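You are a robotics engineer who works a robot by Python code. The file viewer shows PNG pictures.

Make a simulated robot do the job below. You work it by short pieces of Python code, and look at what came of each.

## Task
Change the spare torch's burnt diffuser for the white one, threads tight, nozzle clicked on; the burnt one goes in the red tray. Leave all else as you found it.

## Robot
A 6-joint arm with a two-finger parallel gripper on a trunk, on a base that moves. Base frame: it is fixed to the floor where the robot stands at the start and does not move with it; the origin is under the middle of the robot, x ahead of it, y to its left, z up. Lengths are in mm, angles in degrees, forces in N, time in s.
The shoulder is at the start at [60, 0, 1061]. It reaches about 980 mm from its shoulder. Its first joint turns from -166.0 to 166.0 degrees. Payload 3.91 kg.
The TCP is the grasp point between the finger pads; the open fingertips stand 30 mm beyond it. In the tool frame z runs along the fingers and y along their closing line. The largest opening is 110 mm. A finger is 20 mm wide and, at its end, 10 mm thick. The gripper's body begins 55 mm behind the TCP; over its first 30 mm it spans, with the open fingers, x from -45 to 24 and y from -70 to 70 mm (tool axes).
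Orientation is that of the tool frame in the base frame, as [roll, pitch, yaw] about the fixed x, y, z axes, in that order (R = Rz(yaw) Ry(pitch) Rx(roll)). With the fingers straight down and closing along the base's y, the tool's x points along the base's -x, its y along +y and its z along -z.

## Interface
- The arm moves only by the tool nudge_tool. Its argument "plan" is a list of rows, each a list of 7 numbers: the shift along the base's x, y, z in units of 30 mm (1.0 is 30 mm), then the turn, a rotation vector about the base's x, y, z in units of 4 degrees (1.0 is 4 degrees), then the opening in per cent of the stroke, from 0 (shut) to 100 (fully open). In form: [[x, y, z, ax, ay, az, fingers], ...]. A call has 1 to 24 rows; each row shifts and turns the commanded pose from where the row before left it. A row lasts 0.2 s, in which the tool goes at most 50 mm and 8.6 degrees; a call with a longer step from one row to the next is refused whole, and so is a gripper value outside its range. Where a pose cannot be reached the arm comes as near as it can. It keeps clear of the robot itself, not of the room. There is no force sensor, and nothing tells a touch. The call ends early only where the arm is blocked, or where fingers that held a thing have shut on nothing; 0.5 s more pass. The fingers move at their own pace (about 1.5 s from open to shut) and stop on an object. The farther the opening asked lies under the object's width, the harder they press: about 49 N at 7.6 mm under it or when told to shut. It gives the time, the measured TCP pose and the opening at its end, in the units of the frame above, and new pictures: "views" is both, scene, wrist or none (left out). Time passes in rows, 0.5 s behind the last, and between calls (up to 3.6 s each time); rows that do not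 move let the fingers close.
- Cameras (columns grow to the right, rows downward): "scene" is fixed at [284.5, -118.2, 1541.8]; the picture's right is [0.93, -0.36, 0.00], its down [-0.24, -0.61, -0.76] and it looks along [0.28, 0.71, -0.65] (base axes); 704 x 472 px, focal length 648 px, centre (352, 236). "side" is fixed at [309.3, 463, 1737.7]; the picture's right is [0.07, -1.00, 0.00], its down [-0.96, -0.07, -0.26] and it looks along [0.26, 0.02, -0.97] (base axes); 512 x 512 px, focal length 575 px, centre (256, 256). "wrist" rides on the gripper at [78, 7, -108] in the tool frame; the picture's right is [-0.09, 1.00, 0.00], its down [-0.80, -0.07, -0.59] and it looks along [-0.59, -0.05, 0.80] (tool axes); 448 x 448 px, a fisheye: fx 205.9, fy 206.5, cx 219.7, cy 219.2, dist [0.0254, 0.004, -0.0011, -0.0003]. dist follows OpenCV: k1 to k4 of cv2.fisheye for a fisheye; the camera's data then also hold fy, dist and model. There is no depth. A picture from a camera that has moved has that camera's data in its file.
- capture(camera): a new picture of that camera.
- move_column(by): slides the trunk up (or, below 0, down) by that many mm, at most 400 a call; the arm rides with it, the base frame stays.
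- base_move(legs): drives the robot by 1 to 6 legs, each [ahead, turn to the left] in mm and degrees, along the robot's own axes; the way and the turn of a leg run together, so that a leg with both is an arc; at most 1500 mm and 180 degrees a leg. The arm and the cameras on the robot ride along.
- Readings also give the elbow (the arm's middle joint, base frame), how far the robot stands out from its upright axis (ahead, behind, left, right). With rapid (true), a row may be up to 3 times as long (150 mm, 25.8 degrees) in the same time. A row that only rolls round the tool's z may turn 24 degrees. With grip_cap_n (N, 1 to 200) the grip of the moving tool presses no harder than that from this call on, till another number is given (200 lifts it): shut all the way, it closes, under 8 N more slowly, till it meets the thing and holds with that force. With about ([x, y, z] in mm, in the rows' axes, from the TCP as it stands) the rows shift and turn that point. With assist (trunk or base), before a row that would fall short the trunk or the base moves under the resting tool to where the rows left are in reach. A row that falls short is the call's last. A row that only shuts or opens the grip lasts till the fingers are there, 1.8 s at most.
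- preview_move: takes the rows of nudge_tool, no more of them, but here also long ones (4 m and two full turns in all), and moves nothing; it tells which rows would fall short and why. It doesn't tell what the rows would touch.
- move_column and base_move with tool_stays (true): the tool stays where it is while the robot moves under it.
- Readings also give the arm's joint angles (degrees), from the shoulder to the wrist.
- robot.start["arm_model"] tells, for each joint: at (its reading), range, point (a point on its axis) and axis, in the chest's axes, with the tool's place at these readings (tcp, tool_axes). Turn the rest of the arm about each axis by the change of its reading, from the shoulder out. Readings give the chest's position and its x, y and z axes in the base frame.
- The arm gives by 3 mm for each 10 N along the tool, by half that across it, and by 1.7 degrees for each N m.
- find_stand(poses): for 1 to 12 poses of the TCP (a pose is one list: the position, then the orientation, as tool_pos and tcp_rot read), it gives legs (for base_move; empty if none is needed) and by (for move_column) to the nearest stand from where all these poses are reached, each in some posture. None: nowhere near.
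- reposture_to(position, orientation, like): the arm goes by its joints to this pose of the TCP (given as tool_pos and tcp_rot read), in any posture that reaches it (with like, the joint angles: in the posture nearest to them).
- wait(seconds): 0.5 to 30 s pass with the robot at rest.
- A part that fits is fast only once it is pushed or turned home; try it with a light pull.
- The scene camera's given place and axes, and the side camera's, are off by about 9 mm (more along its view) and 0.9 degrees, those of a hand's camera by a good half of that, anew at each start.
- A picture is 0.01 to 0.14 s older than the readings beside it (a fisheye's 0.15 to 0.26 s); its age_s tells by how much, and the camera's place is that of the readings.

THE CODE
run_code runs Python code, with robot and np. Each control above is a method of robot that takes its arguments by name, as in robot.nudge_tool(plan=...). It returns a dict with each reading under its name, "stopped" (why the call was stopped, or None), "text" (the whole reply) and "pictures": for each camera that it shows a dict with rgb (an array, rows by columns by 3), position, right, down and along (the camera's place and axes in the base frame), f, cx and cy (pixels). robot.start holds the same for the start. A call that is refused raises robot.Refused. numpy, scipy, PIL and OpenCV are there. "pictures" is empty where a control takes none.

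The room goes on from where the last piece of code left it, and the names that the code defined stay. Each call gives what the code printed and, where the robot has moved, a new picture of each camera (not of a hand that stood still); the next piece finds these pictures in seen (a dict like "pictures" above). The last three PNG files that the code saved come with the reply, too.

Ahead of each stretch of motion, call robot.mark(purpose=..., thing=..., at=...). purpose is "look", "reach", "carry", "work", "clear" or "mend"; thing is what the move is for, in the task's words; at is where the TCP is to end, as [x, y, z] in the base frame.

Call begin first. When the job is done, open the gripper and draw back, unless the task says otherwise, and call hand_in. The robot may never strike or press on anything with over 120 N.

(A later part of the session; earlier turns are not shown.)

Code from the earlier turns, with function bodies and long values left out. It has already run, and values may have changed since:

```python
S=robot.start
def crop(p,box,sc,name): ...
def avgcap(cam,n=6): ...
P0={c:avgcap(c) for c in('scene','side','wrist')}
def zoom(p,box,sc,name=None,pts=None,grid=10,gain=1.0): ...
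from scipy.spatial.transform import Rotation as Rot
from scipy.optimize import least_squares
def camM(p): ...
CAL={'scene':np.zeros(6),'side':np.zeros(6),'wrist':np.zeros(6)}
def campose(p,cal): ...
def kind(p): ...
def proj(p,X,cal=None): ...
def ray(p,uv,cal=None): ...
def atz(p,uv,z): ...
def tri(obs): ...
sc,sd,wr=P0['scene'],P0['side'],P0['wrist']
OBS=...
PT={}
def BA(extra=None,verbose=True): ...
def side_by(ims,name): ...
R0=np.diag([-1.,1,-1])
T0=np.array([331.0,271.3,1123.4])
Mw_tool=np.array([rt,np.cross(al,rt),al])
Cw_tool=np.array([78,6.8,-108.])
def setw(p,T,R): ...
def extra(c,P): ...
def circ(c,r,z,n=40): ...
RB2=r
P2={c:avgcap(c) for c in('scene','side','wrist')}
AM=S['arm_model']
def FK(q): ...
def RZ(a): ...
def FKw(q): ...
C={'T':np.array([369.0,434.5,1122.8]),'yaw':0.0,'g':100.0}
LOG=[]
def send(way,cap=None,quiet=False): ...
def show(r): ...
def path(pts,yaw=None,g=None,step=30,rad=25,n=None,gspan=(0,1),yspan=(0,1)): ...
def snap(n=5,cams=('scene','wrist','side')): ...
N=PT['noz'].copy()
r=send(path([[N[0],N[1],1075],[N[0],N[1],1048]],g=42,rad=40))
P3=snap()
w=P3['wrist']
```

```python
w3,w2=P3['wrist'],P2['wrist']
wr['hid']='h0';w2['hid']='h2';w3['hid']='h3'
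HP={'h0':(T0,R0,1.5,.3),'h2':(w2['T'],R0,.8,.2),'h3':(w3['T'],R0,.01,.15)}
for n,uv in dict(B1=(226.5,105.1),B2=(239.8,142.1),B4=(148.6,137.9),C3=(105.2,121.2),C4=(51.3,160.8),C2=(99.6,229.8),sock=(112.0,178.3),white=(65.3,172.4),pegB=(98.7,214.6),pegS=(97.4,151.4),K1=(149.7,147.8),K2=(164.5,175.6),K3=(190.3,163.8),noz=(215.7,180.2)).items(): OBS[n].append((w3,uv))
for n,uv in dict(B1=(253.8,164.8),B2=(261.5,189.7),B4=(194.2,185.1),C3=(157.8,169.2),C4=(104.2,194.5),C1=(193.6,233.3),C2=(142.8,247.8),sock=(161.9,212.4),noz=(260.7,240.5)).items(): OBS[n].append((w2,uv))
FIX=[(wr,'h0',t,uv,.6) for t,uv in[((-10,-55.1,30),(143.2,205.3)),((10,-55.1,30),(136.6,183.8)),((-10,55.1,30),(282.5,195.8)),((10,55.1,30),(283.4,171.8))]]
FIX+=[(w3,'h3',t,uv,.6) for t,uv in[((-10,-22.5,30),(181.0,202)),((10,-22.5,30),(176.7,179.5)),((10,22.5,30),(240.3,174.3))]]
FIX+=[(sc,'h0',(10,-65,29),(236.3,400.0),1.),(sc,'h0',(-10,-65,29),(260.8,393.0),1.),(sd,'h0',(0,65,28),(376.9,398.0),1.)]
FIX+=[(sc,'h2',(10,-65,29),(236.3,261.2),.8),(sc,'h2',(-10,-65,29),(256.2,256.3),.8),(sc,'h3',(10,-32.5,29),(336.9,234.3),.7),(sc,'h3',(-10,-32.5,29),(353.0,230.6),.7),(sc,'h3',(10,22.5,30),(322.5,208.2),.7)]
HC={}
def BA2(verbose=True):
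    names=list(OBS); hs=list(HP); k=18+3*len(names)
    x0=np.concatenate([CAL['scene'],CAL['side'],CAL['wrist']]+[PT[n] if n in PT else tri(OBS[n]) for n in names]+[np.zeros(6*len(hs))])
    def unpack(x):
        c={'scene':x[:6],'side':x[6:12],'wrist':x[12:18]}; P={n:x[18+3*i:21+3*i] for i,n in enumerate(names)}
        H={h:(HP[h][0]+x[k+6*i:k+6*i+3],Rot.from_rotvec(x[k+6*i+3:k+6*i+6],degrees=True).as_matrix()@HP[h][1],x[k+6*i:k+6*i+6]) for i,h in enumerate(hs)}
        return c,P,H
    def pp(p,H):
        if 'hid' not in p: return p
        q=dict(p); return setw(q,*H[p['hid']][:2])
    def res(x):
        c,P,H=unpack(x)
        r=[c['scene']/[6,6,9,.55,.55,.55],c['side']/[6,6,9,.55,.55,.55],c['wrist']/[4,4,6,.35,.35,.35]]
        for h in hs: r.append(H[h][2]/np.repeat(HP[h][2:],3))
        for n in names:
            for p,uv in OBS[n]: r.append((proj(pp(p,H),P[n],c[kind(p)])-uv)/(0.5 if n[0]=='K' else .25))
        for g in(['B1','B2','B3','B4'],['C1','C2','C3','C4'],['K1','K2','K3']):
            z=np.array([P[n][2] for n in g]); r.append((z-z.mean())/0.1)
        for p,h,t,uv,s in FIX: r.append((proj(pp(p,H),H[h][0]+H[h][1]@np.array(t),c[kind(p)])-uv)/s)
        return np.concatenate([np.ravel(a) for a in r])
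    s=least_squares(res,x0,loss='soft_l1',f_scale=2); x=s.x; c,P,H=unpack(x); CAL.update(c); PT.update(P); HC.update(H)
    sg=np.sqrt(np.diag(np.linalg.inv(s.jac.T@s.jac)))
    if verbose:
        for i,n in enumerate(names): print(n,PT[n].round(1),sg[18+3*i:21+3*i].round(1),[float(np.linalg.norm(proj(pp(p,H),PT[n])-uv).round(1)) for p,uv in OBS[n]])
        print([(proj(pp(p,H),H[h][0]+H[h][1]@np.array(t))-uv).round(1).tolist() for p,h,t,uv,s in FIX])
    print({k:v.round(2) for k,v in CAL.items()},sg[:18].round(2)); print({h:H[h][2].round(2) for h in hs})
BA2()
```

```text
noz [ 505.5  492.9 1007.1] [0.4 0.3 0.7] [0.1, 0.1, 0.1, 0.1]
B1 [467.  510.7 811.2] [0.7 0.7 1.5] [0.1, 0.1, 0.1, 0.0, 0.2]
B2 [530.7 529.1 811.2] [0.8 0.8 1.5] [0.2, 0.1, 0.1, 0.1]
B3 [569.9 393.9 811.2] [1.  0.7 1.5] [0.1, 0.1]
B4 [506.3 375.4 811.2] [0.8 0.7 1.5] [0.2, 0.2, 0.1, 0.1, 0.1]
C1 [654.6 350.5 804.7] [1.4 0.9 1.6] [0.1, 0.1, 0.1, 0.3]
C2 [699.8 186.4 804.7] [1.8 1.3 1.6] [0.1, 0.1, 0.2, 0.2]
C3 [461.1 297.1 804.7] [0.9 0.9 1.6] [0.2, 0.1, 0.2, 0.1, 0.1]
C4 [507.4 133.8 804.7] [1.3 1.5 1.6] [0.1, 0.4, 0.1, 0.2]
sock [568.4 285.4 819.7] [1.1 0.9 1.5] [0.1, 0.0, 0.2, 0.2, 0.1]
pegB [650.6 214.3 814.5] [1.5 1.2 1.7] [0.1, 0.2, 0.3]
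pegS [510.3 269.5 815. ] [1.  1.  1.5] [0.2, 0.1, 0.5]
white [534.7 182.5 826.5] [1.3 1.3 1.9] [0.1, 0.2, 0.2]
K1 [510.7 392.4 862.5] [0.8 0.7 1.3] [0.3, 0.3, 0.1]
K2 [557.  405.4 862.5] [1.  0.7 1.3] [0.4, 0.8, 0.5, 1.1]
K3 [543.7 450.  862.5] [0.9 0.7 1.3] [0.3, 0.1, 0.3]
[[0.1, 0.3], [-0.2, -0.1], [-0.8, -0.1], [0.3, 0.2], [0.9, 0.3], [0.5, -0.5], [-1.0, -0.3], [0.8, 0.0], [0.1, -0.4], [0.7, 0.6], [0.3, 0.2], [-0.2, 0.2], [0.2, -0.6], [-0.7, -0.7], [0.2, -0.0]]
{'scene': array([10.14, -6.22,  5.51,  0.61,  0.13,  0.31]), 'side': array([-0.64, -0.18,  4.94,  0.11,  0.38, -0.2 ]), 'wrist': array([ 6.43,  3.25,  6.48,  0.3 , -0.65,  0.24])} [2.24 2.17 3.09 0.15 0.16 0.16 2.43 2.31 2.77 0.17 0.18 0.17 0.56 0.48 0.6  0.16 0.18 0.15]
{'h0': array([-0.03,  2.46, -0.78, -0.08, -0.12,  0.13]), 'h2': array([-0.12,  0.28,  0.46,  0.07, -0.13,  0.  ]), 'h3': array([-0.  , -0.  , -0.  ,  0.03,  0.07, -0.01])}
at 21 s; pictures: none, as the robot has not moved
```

```python
AX=PT['noz'][:2].copy(); ZN=PT['noz'][2]
def grip(g,cap=None): return send([(C['T'],C['yaw'],g)],cap=cap)
robot.mark(purpose='reach',thing='nozzle',at=[505.5,492.9,985])
r=send(path([[*AX,1038],[*AX,985]],step=20,rad=6))
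P4=snap(4,('scene','wrist'))
r=grip(0)
P5=snap(4,('scene','wrist'))
def wz(P,box=(170,130,250,250),s=8,pts=None,gain=1.6):
    w=P['wrist']; return zoom(w,box,s,pts=None if pts is None else proj(w,pts),gain=gain)
def sz(P,box=(305,195,365,300),s=9,pts=None,gain=1.7):
    w=P['scene']; return zoom(w,box,s,pts=None if pts is None else proj(w,pts),gain=gain)
pts=np.vstack([circ(AX,13,z,16) for z in(987,935)])
side_by([wz(P4,pts=pts),wz(P5,pts=pts)],'a.png'); side_by([sz(P4),sz(P5)],'b.png')
```

```text
t 22.0 cmd [505.5 492.9 985. ] 0.0 | read-cmd [ 1.  -0.6  0.7] [0.  0.1 0. ] | fk-cmd [0.2 0.4 0.9] | gap 45.0 q [69.9, 12.1, 0.0, 126.6, 0.1, 41.2, 6.4] tr 124.0
  cam-read - cmd [ 1.4 -1.1  0.5] [ 0.01 -0.13 -0.11]
t 22.7 cmd [505.5 492.9 985. ] 0.0 | read-cmd [-0.3 -1.5  1.9] [-0.2  0.1 -0.1] | fk-cmd [ 0.  -1.1  0.9] | gap 25.4 q [70.0, 12.1, 0.0, 126.6, -0.2, 41.3, 6.7] tr 124.0
  cam-read - cmd [ 1.6 -1.3  0.9] [-0.17 -0.07 -0.1 ]
at 23 s; pictures: scene, wrist, side, a.png, b.png
```

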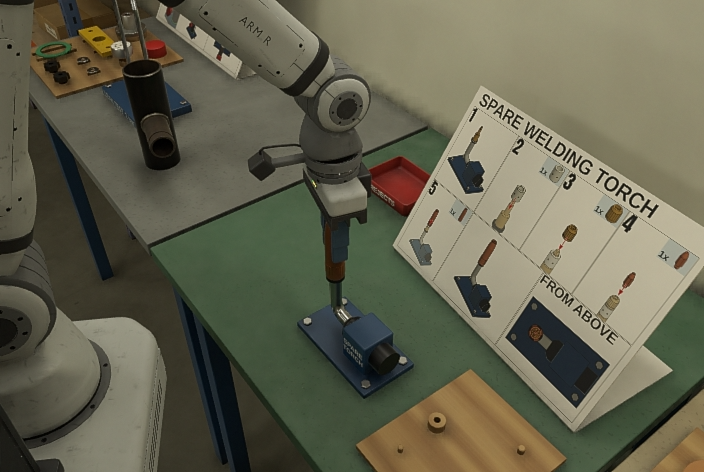

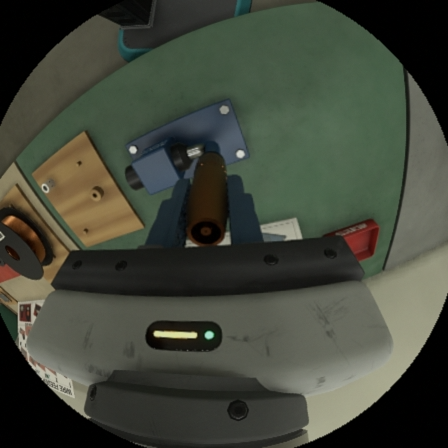

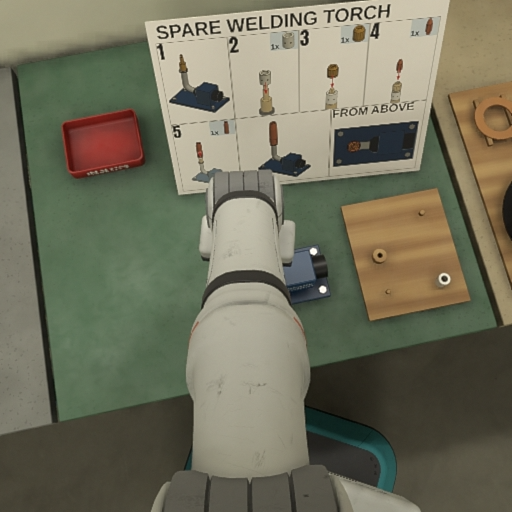

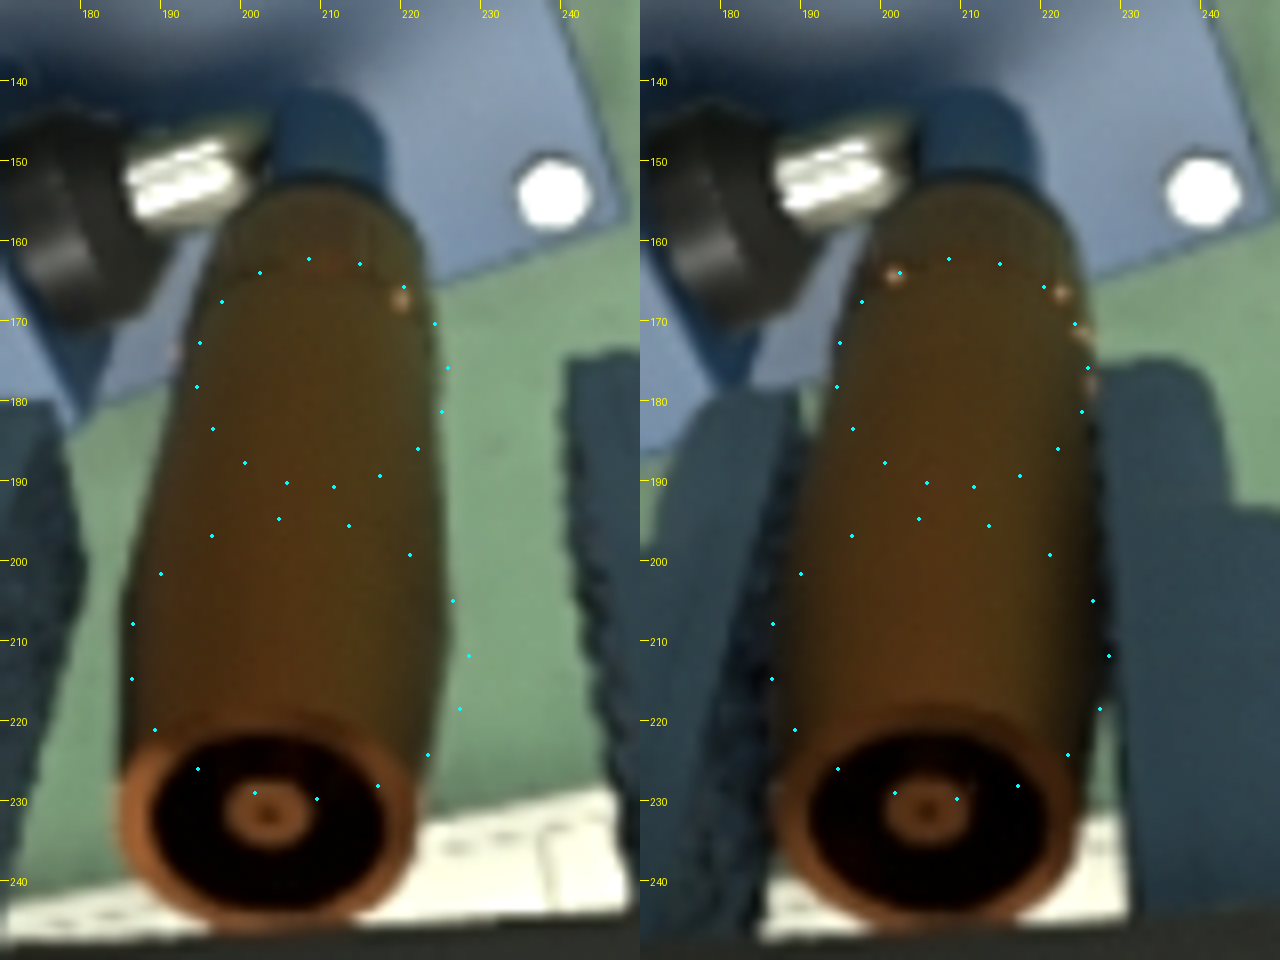

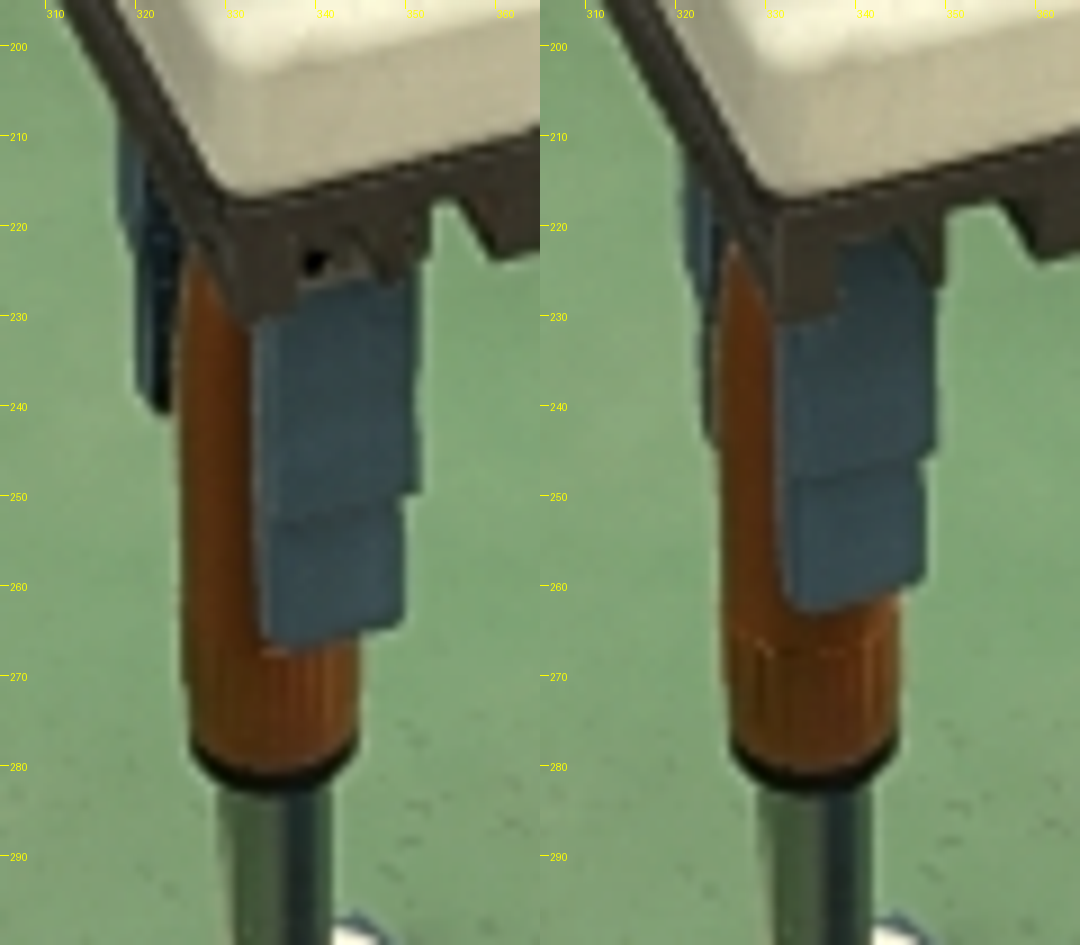

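```python
AX=np.array([505.5,491.7])
robot.mark(purpose='work',thing='nozzle (pull off the torch)',at=[505.5,491.7,1095])
way=[(np.array([*AX,985+dz]),0,0) for dz in(1,3,6,9,12,16,20)]
r=send(way)
if r['tool_pos'][2]>C['T'][2]-3 and not r['stopped']:
    r=send(path([[*AX,1095]],step=16))
P6=snap(5)
side_by([wz(P5),wz(P6)],'a.png'); sz(P6,(305,180,365,300),10).save('b.png')
```

```text
t 24.6 cmd [ 505.5  491.7 1005. ] 0 | read-cmd [ 0.4 -0.5  3.8] [0. 0. 0.] | fk-cmd [0.2 0.2 2.5] | gap 25.4 q [70.1, 9.8, 0.0, 125.4, 0.1, 44.6, 6.3] tr 124.0
t 26.7 cmd [ 505.5  491.7 1095. ] 0.0 | read-cmd [-0.4 -1.5  1.5] [0. 0. 0.] | fk-cmd [-0.3 -1.2 -0.3] | gap 25.4 q [70.3, 2.7, 0.0, 118.4, 0.1, 58.9, 6.1] tr 124.0
  cam-read - cmd [ 0.3 -2.1  0.2] [ 0.1  -0.06 -0.12]
at 27 s; pictures: scene, wrist, side, a.png, b.png
```

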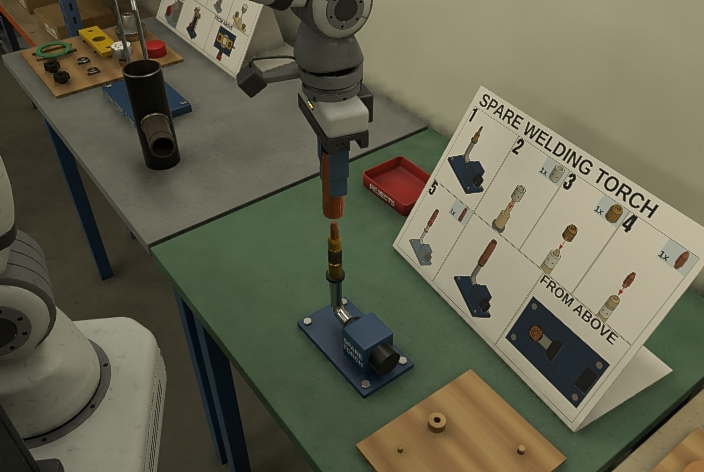

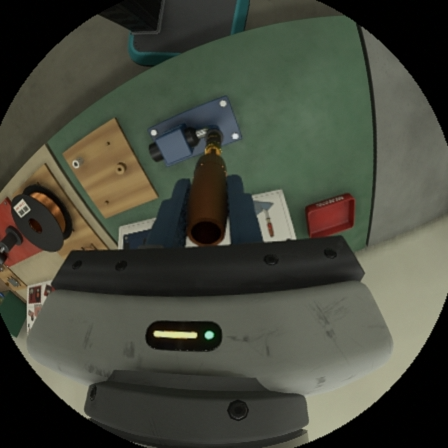

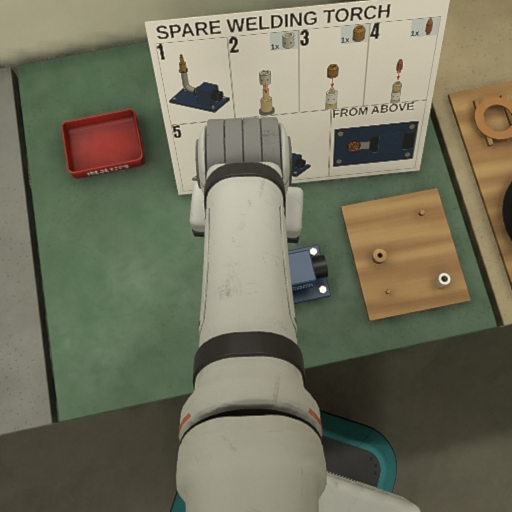

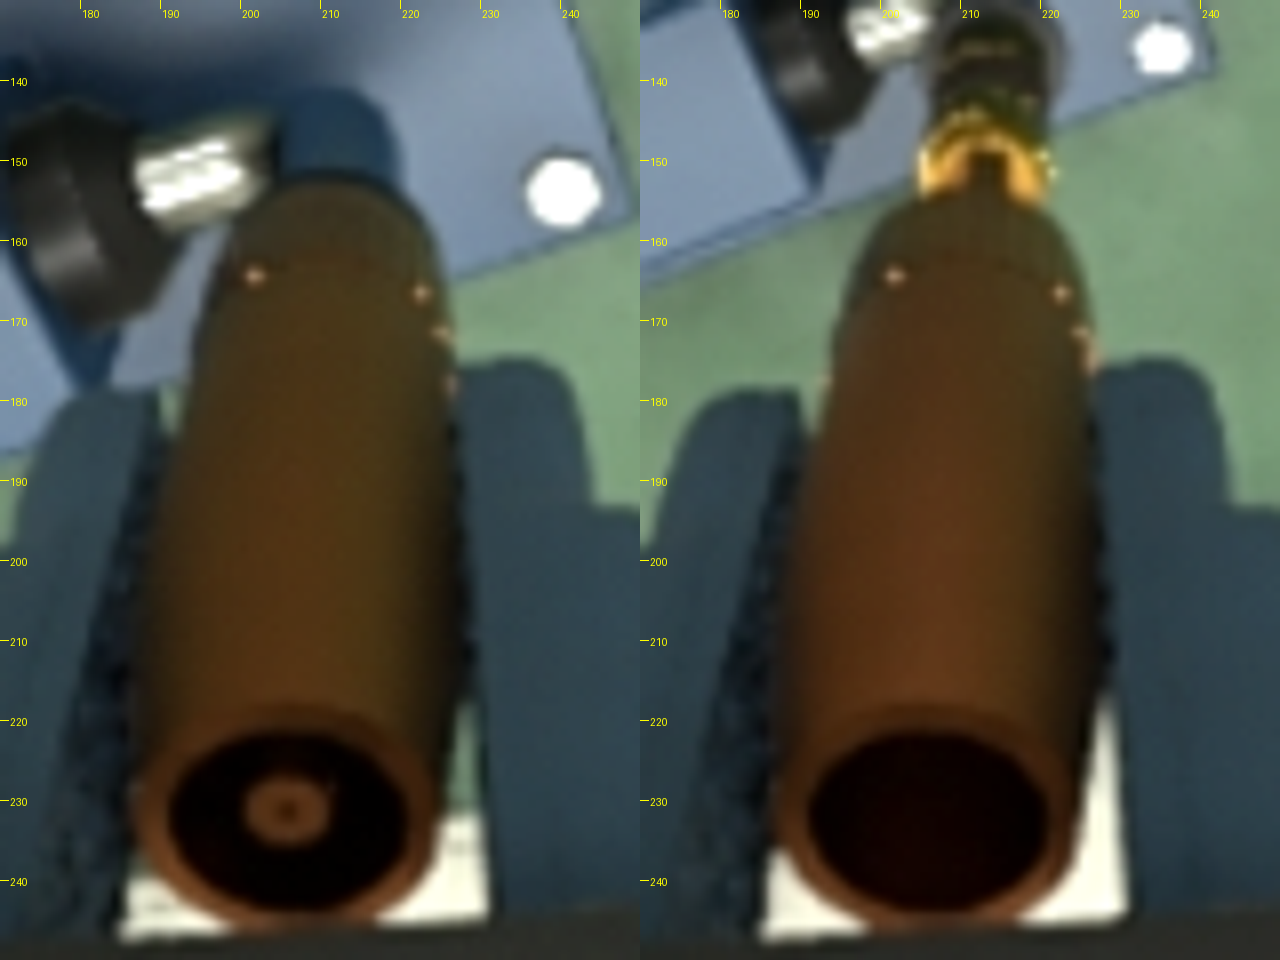

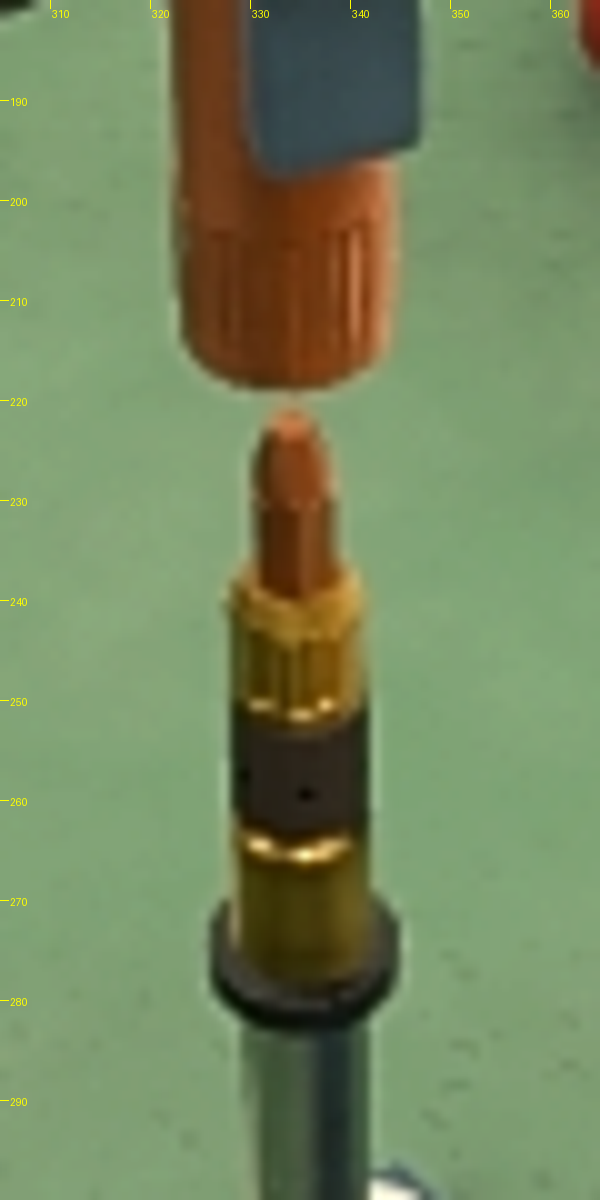

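```python
from scipy.optimize import brentq
AXV=PT['noz'][:2].copy()
def zfront(p,c,v,r):
    o=campose(p,CAL[kind(p)])[1]; d=o[:2]-c[:2]; d/=np.linalg.norm(d)
    return brentq(lambda z:proj(p,[*(c[:2]+r*d),z])[1]-v,700,1100)
mmpx=np.linalg.norm(campose(sc,CAL['scene'])[1]-[*AXV,970])/648.4; print(mmpx)
for nm,v,rr in[('tip top',222.2,0),('tip hex top',230.6,5.2),('tip bottom',240,5.2),('holder knurl top',244,9),('holder bottom',252.2,9),('diff bottom',264.6,9),('seat bottom',278.2,9),('collar top',280.6,13),('nozzle bottom held',218.8,13.3),('nozzle bottom seated',280.3,13.3)]:
    print(nm,round(zfront(sc,AXV,v,rr),1))
print('sock base',zfront(sc,PT['sock'],433.3,11.3),'top',zfront(sc,PT['sock'],427.5,11.3),'pegB base',zfront(sc,PT['pegB'],455,4.5),'pegS base',zfront(sc,PT['pegS'],453,3))
sz(P6,(320,215,350,285),18,gain=2.0).save('a.png')
zoom(P0['scene'],(535,195,700,325),8,'b.png',gain=1.3)
```

```text
1.3269653219740427
tip top 1005.7
tip hex top 995.9
tip bottom 979.6
holder knurl top 976.0
holder bottom 961.4
diff bottom 938.7
seat bottom 912.9
collar top 912.3
nozzle bottom held 1022.4
nozzle bottom seated 913.1
sock base 805.9703631766754 top 819.2790794541609 pegB base 805.502901522045 pegS base 805.5546022256359
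at 27 s; pictures: a.png, b.png
```

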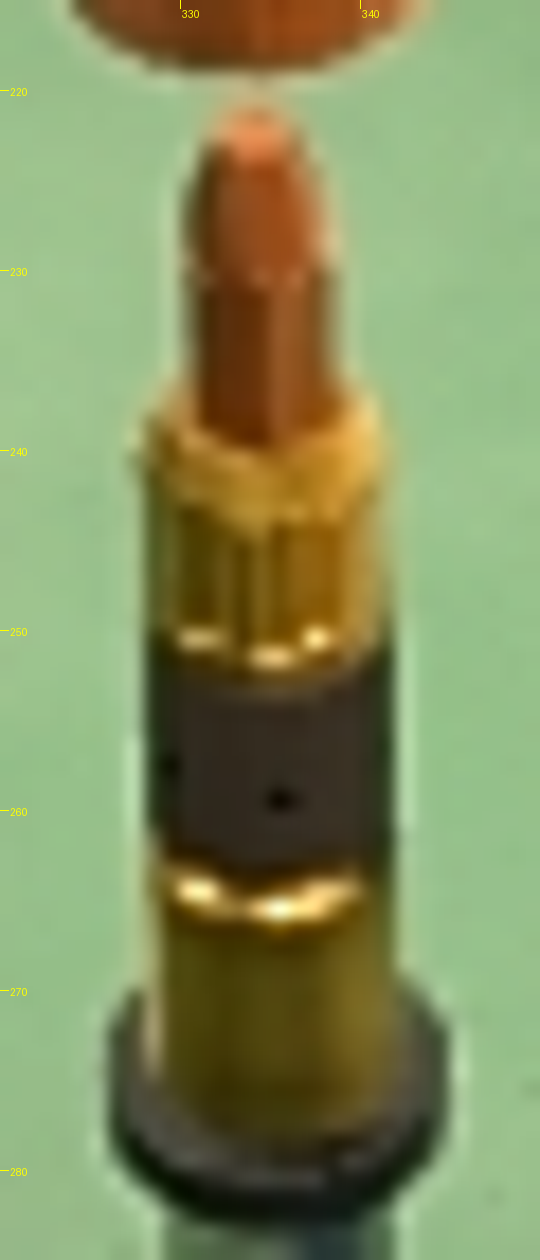

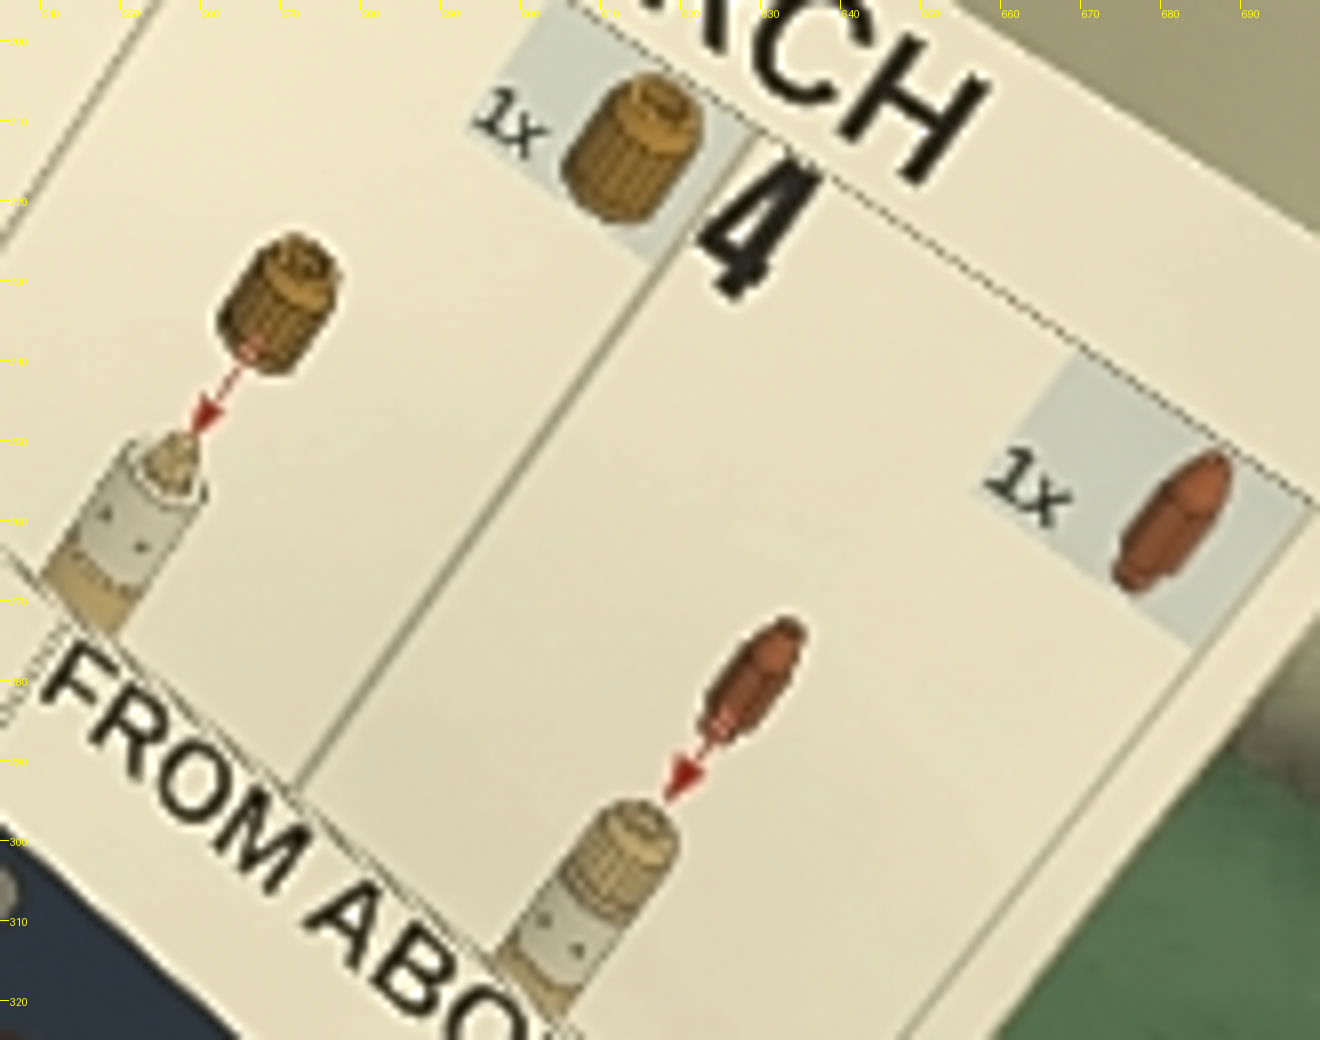

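```python
PB=PT['pegB'][:2]+[0,-1.0]
robot.mark(purpose='carry',thing='nozzle (to its peg on the board)',at=[round(PB[0],1),round(PB[1],1),877])
r=send(path([[535,435,1095],[*PB,965],[*PB,897]],step=36,rad=50))
P7=snap(5)
pts=np.vstack([circ(PT['pegB'],13.3,897-72.5,24),circ(PT['pegB'],4.5,814.5,12)])
side_by([sz(P7,(495,390,570,470),9,pts=pts),wz(P7,(180,125,250,200),9,pts=pts)],'a.png')
zoom(P7['side'],(230,240,275,290),16,'b.png',gain=1.3)
```

```text
t 30.6 cmd [650.6 213.3 897. ] 0.0 | read-cmd [-1.1  0.   1.1] [0.  0.1 0. ] | fk-cmd [-0.7  0.4  0.9] | gap 25.4 q [100.1, 41.6, 0.0, 92.8, 0.1, 45.6, -23.7] tr 124.0
  cam-read - cmd [ 1.4 -0.6  1.5] [ 0.12 -0.04 -0.09]
at 31 s; pictures: scene, wrist, side, a.png, b.png
```

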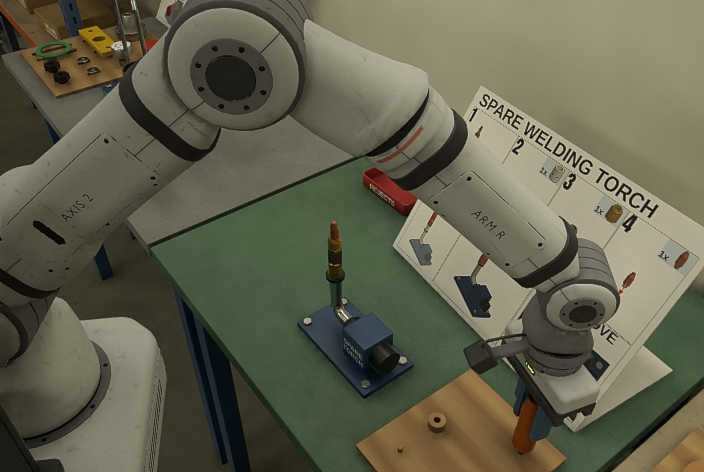

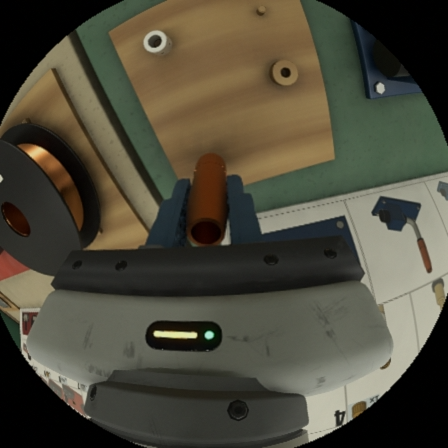

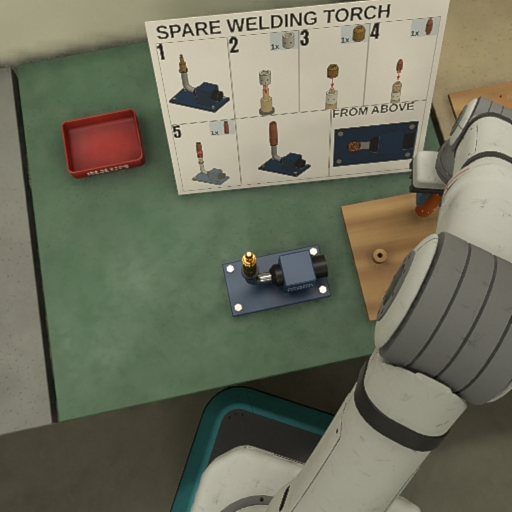

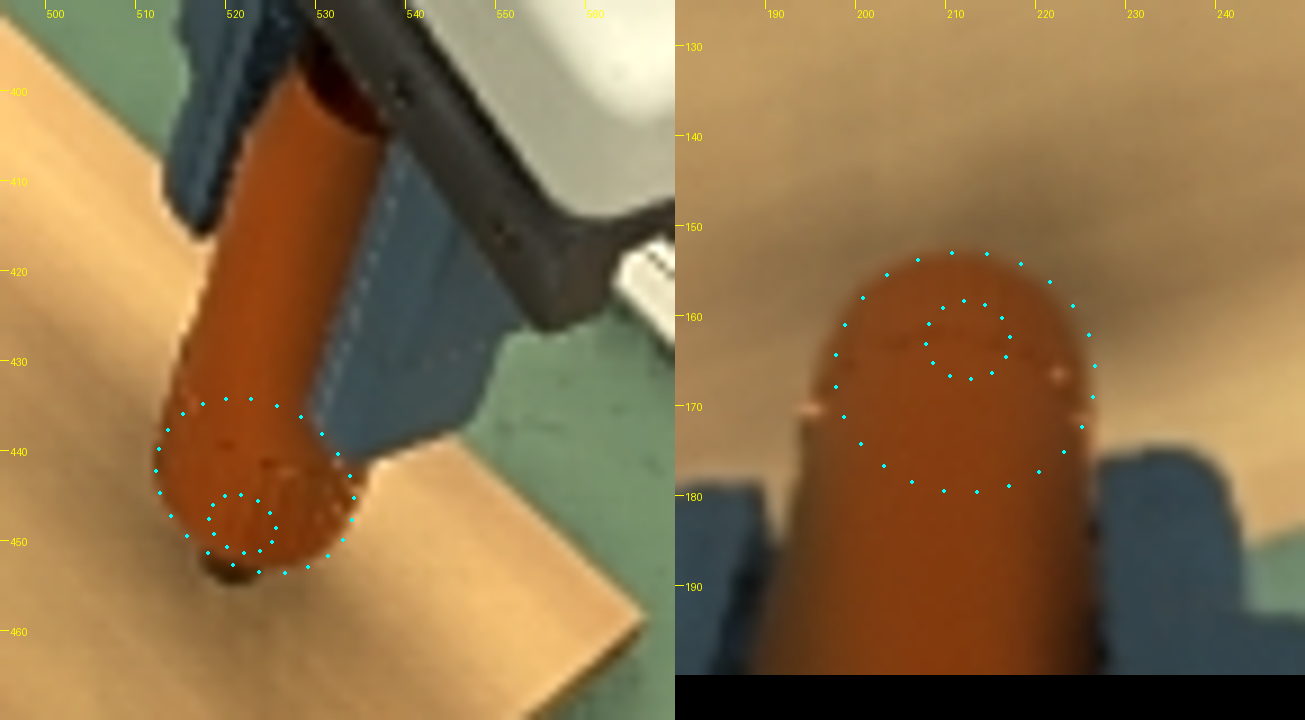

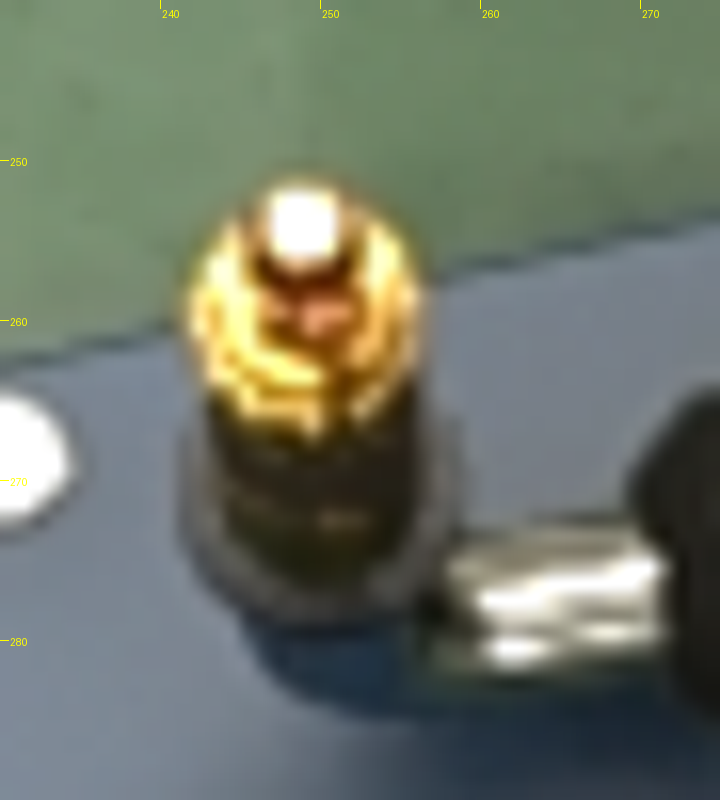

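```python
r=send(path([[*PB,876.5]],step=8))
P8=snap(4,('scene','wrist'))
robot.mark(purpose='clear',thing='nozzle',at=[round(PB[0],1),round(PB[1],1),950])
r=grip(34)
P9=snap(4,('scene','wrist'))
side_by([wz(P8),wz(P9)],'a.png'); side_by([sz(P8,(495,390,570,470)),sz(P9,(495,390,570,470))],'b.png')
d=(np.array([*AX,1012])-C['T'])/30
for y in(-164,-160):
    print(y,robot.preview_move(plan=[[0,0,3,0,0,0,34],[d[0],d[1],d[2]-3,0,0,y/4,25],[0,0,0,0,0,165/4,25],[0,0,0,0,0,170/4,25]])['text'])
zoom(P9['wrist'],(120,0,320,100),7,'c.png',gain=1.3,pts=proj(P9['wrist'],list(PT.values())))
```

```text
t 31.6 cmd [650.6 213.3 876.5] 0.0 | read-cmd [ 0.1 -1.1  5.1] [0.  0.1 0. ] | fk-cmd [-0.1 -0.7  3. ] | gap 25.4 q [100.2, 43.4, 0.0, 92.8, 0.2, 43.8, -23.9] tr 124.0
  cam-read - cmd [ 0.3 -1.6  3.5] [ 0.12 -0.14 -0.08]
t 32.4 cmd [650.6 213.3 876.5] 0.0 | read-cmd [-0.4 -0.8  0.7] [0.  0.1 0. ] | fk-cmd [-0.4 -0.6  0.4] | gap 37.6 q [100.2, 43.6, 0.0, 92.9, 0.2, 43.5, -23.9] tr 124.0
  cam-read - cmd [ 2.  -1.1  0.7] [ 0.15 -0.2   0.02]
-164 every row is in reach
-160 every row is in reach
at 32 s; pictures: scene, wrist, side, a.png, b.png, c.png
```

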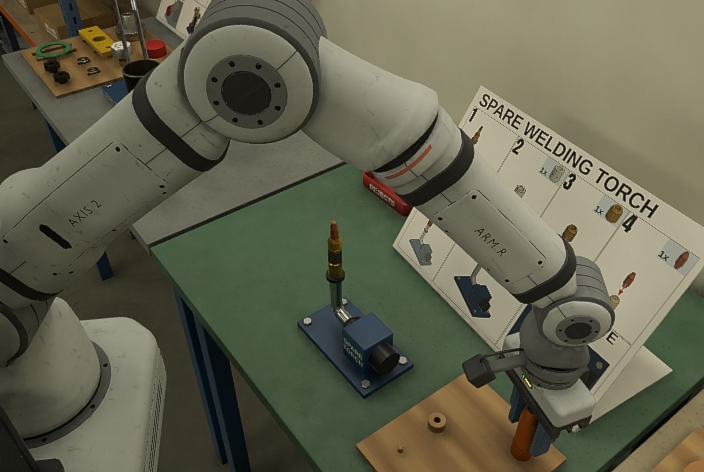

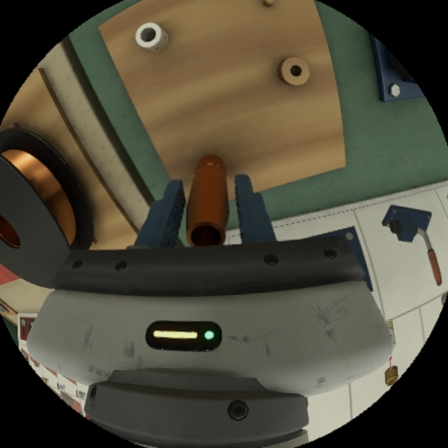

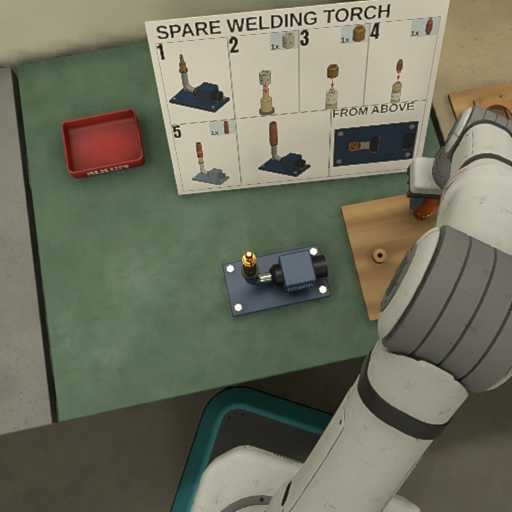

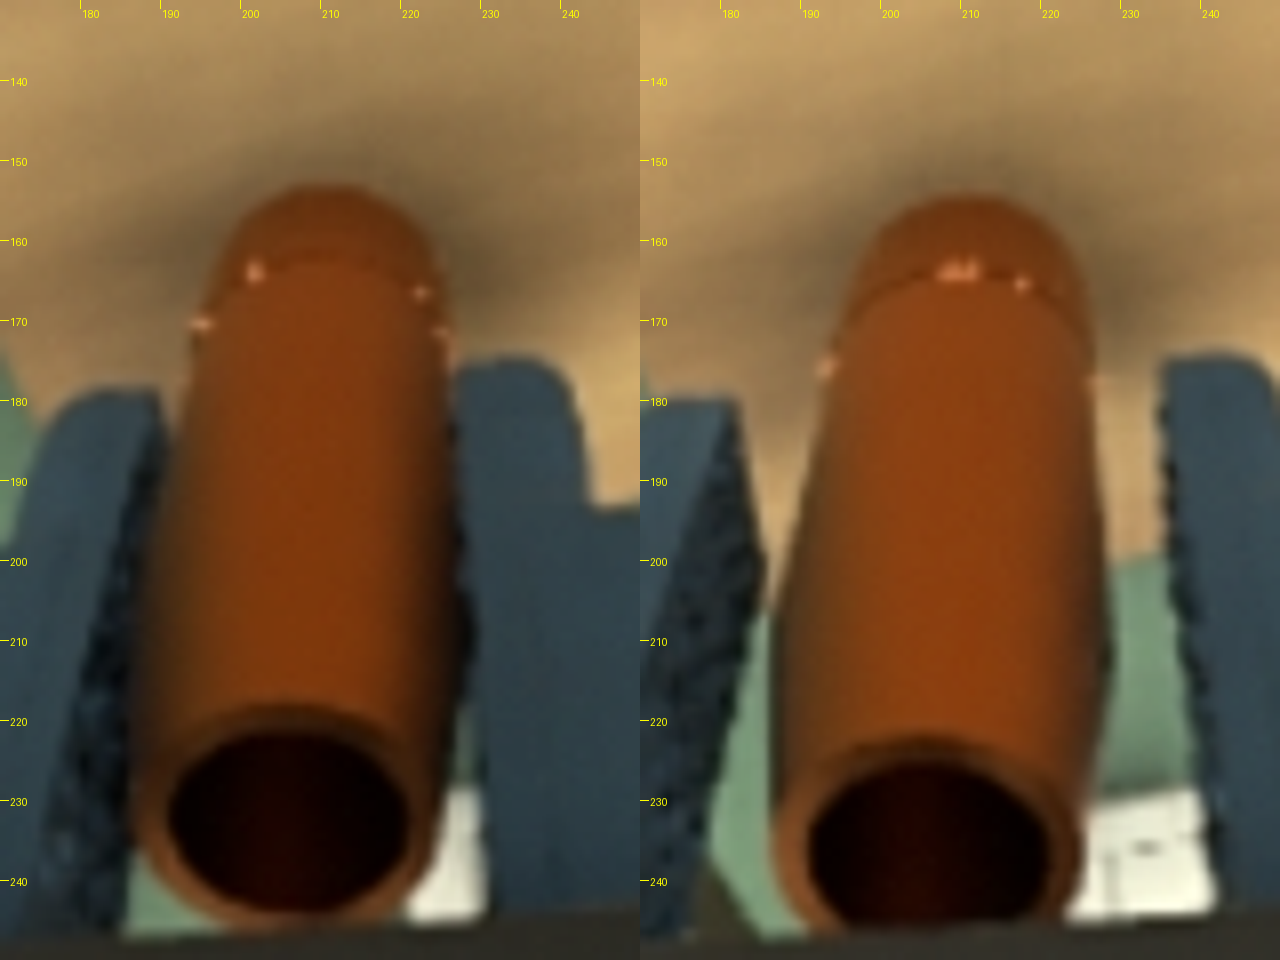

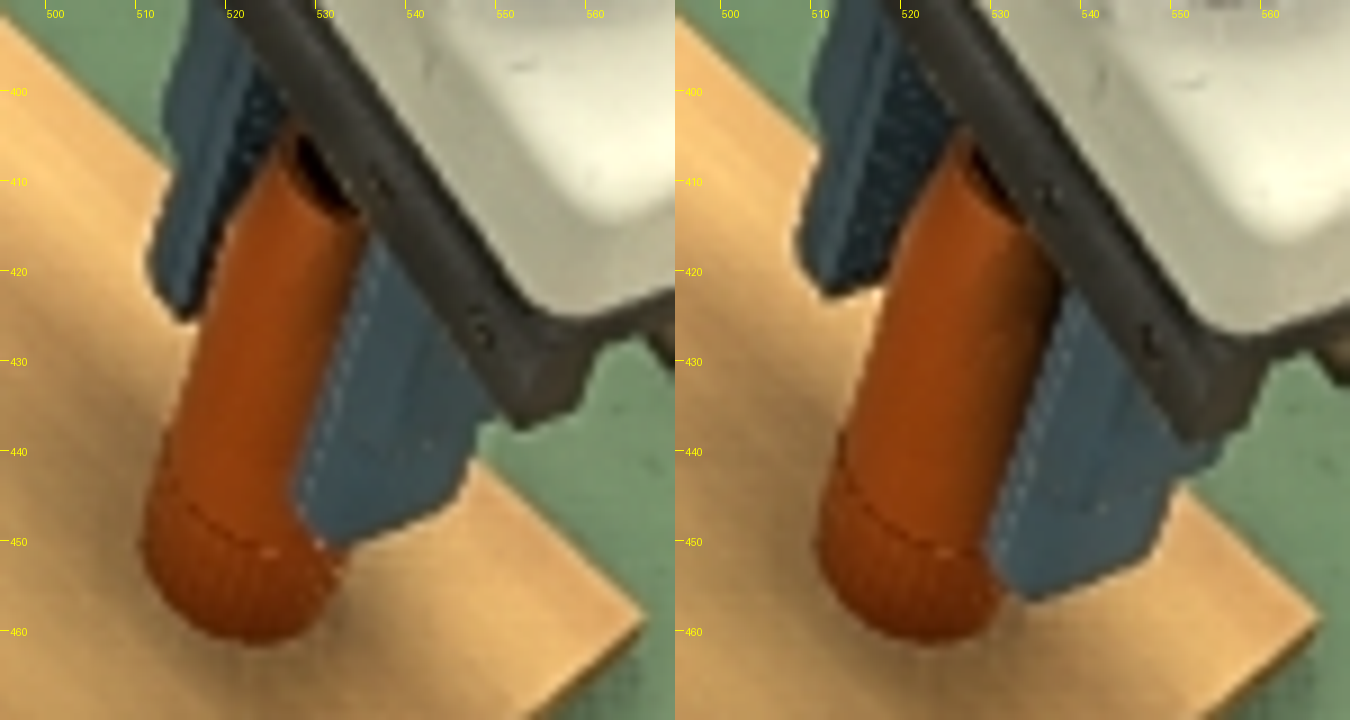

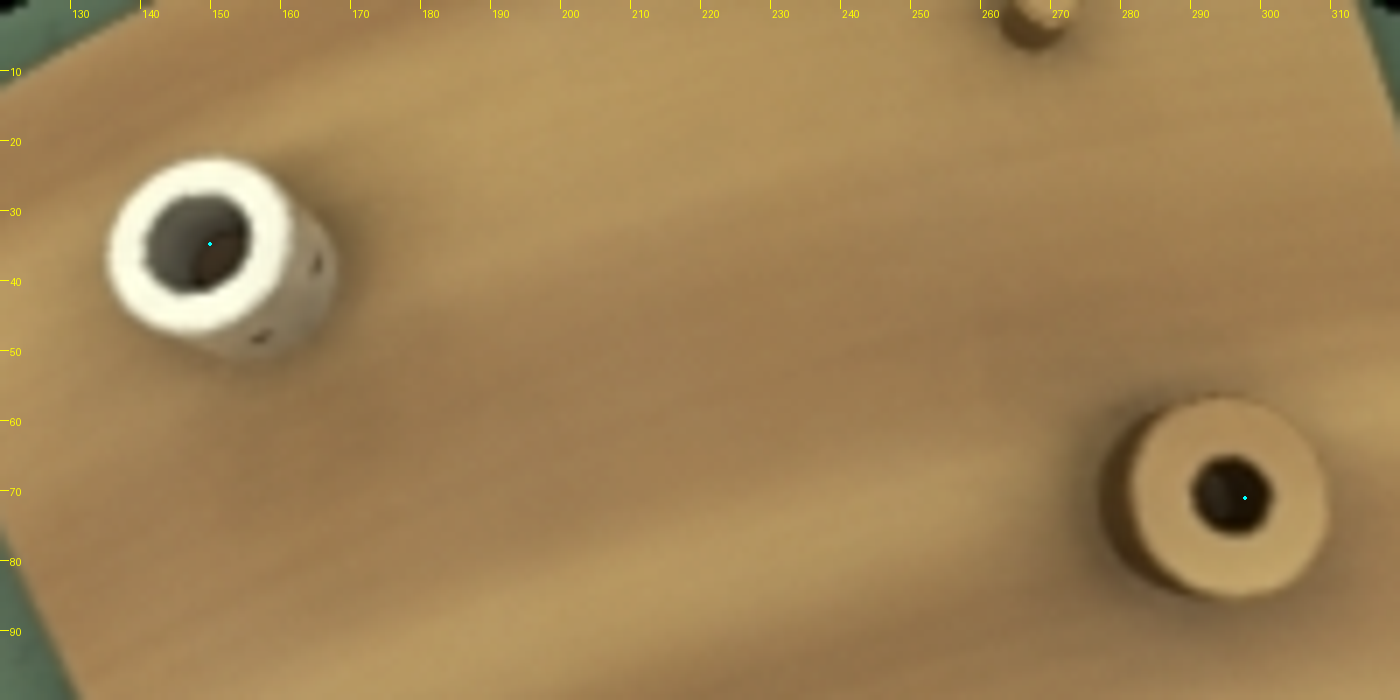

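```python
def trap(n,ramp=2):
    v=np.ones(n)
    for i in range(min(ramp,n//2)): v[i]=v[-1-i]=(i+1)/(ramp+1)
    return np.cumsum(v)/v.sum()
def path2(pts,yaw,g=None,n=24,**k):
    y0=C['yaw']; w=path(pts,g=g,n=n,**k); u=trap(n)
    return [(T,y0+(yaw-y0)*ui,gg) for (T,_,gg),ui in zip(w,u)]
robot.mark(purpose='reach',thing='contact tip',at=[505.5,492,1012])
AX=np.array([505.5,492.2])
way=path2([[*PB,985],[535,436,1062],[*AX,1062],[*AX,1043]],-164,g=22,rad=40,gspan=(.3,.8))
print(max(np.linalg.norm(a[0]-b[0]) for a,b in zip(way,way[1:])))
r=send(way)
P10=snap(5)
w=P10['wrist']
def hexp(c,R,z,a0): 
    a=np.radians(a0+60*np.arange(6)); return np.stack([c[0]+R*np.cos(a),c[1]+R*np.sin(a),np.full(6,z)],-1)
pts=np.vstack([[[*AX,1005.7]],hexp(AX,5.8,996,136),circ(AX,9,976,16)])
side_by([wz(P10,(180,140,240,210),12,pts=pts),sz(P10,(310,195,360,265),12)],'a.png')
```

```text
27.236458877772556
t 37.7 cmd [ 505.5  492.2 1043. ] -164.0 | read-cmd [-0.7 -0.4  0.9] [-0.   0.1 -0.1] | fk-cmd [-0.6 -0.7  0.7] | gap 24.7 q [70.1, 6.5, 0.0, 122.8, 0.0, 50.8, 170.4] tr 124.0
  cam-read - cmd [-0.9 -2.8  0.9] [-0.05  0.04  0.02]
at 38 s; pictures: scene, wrist, side, a.png
```

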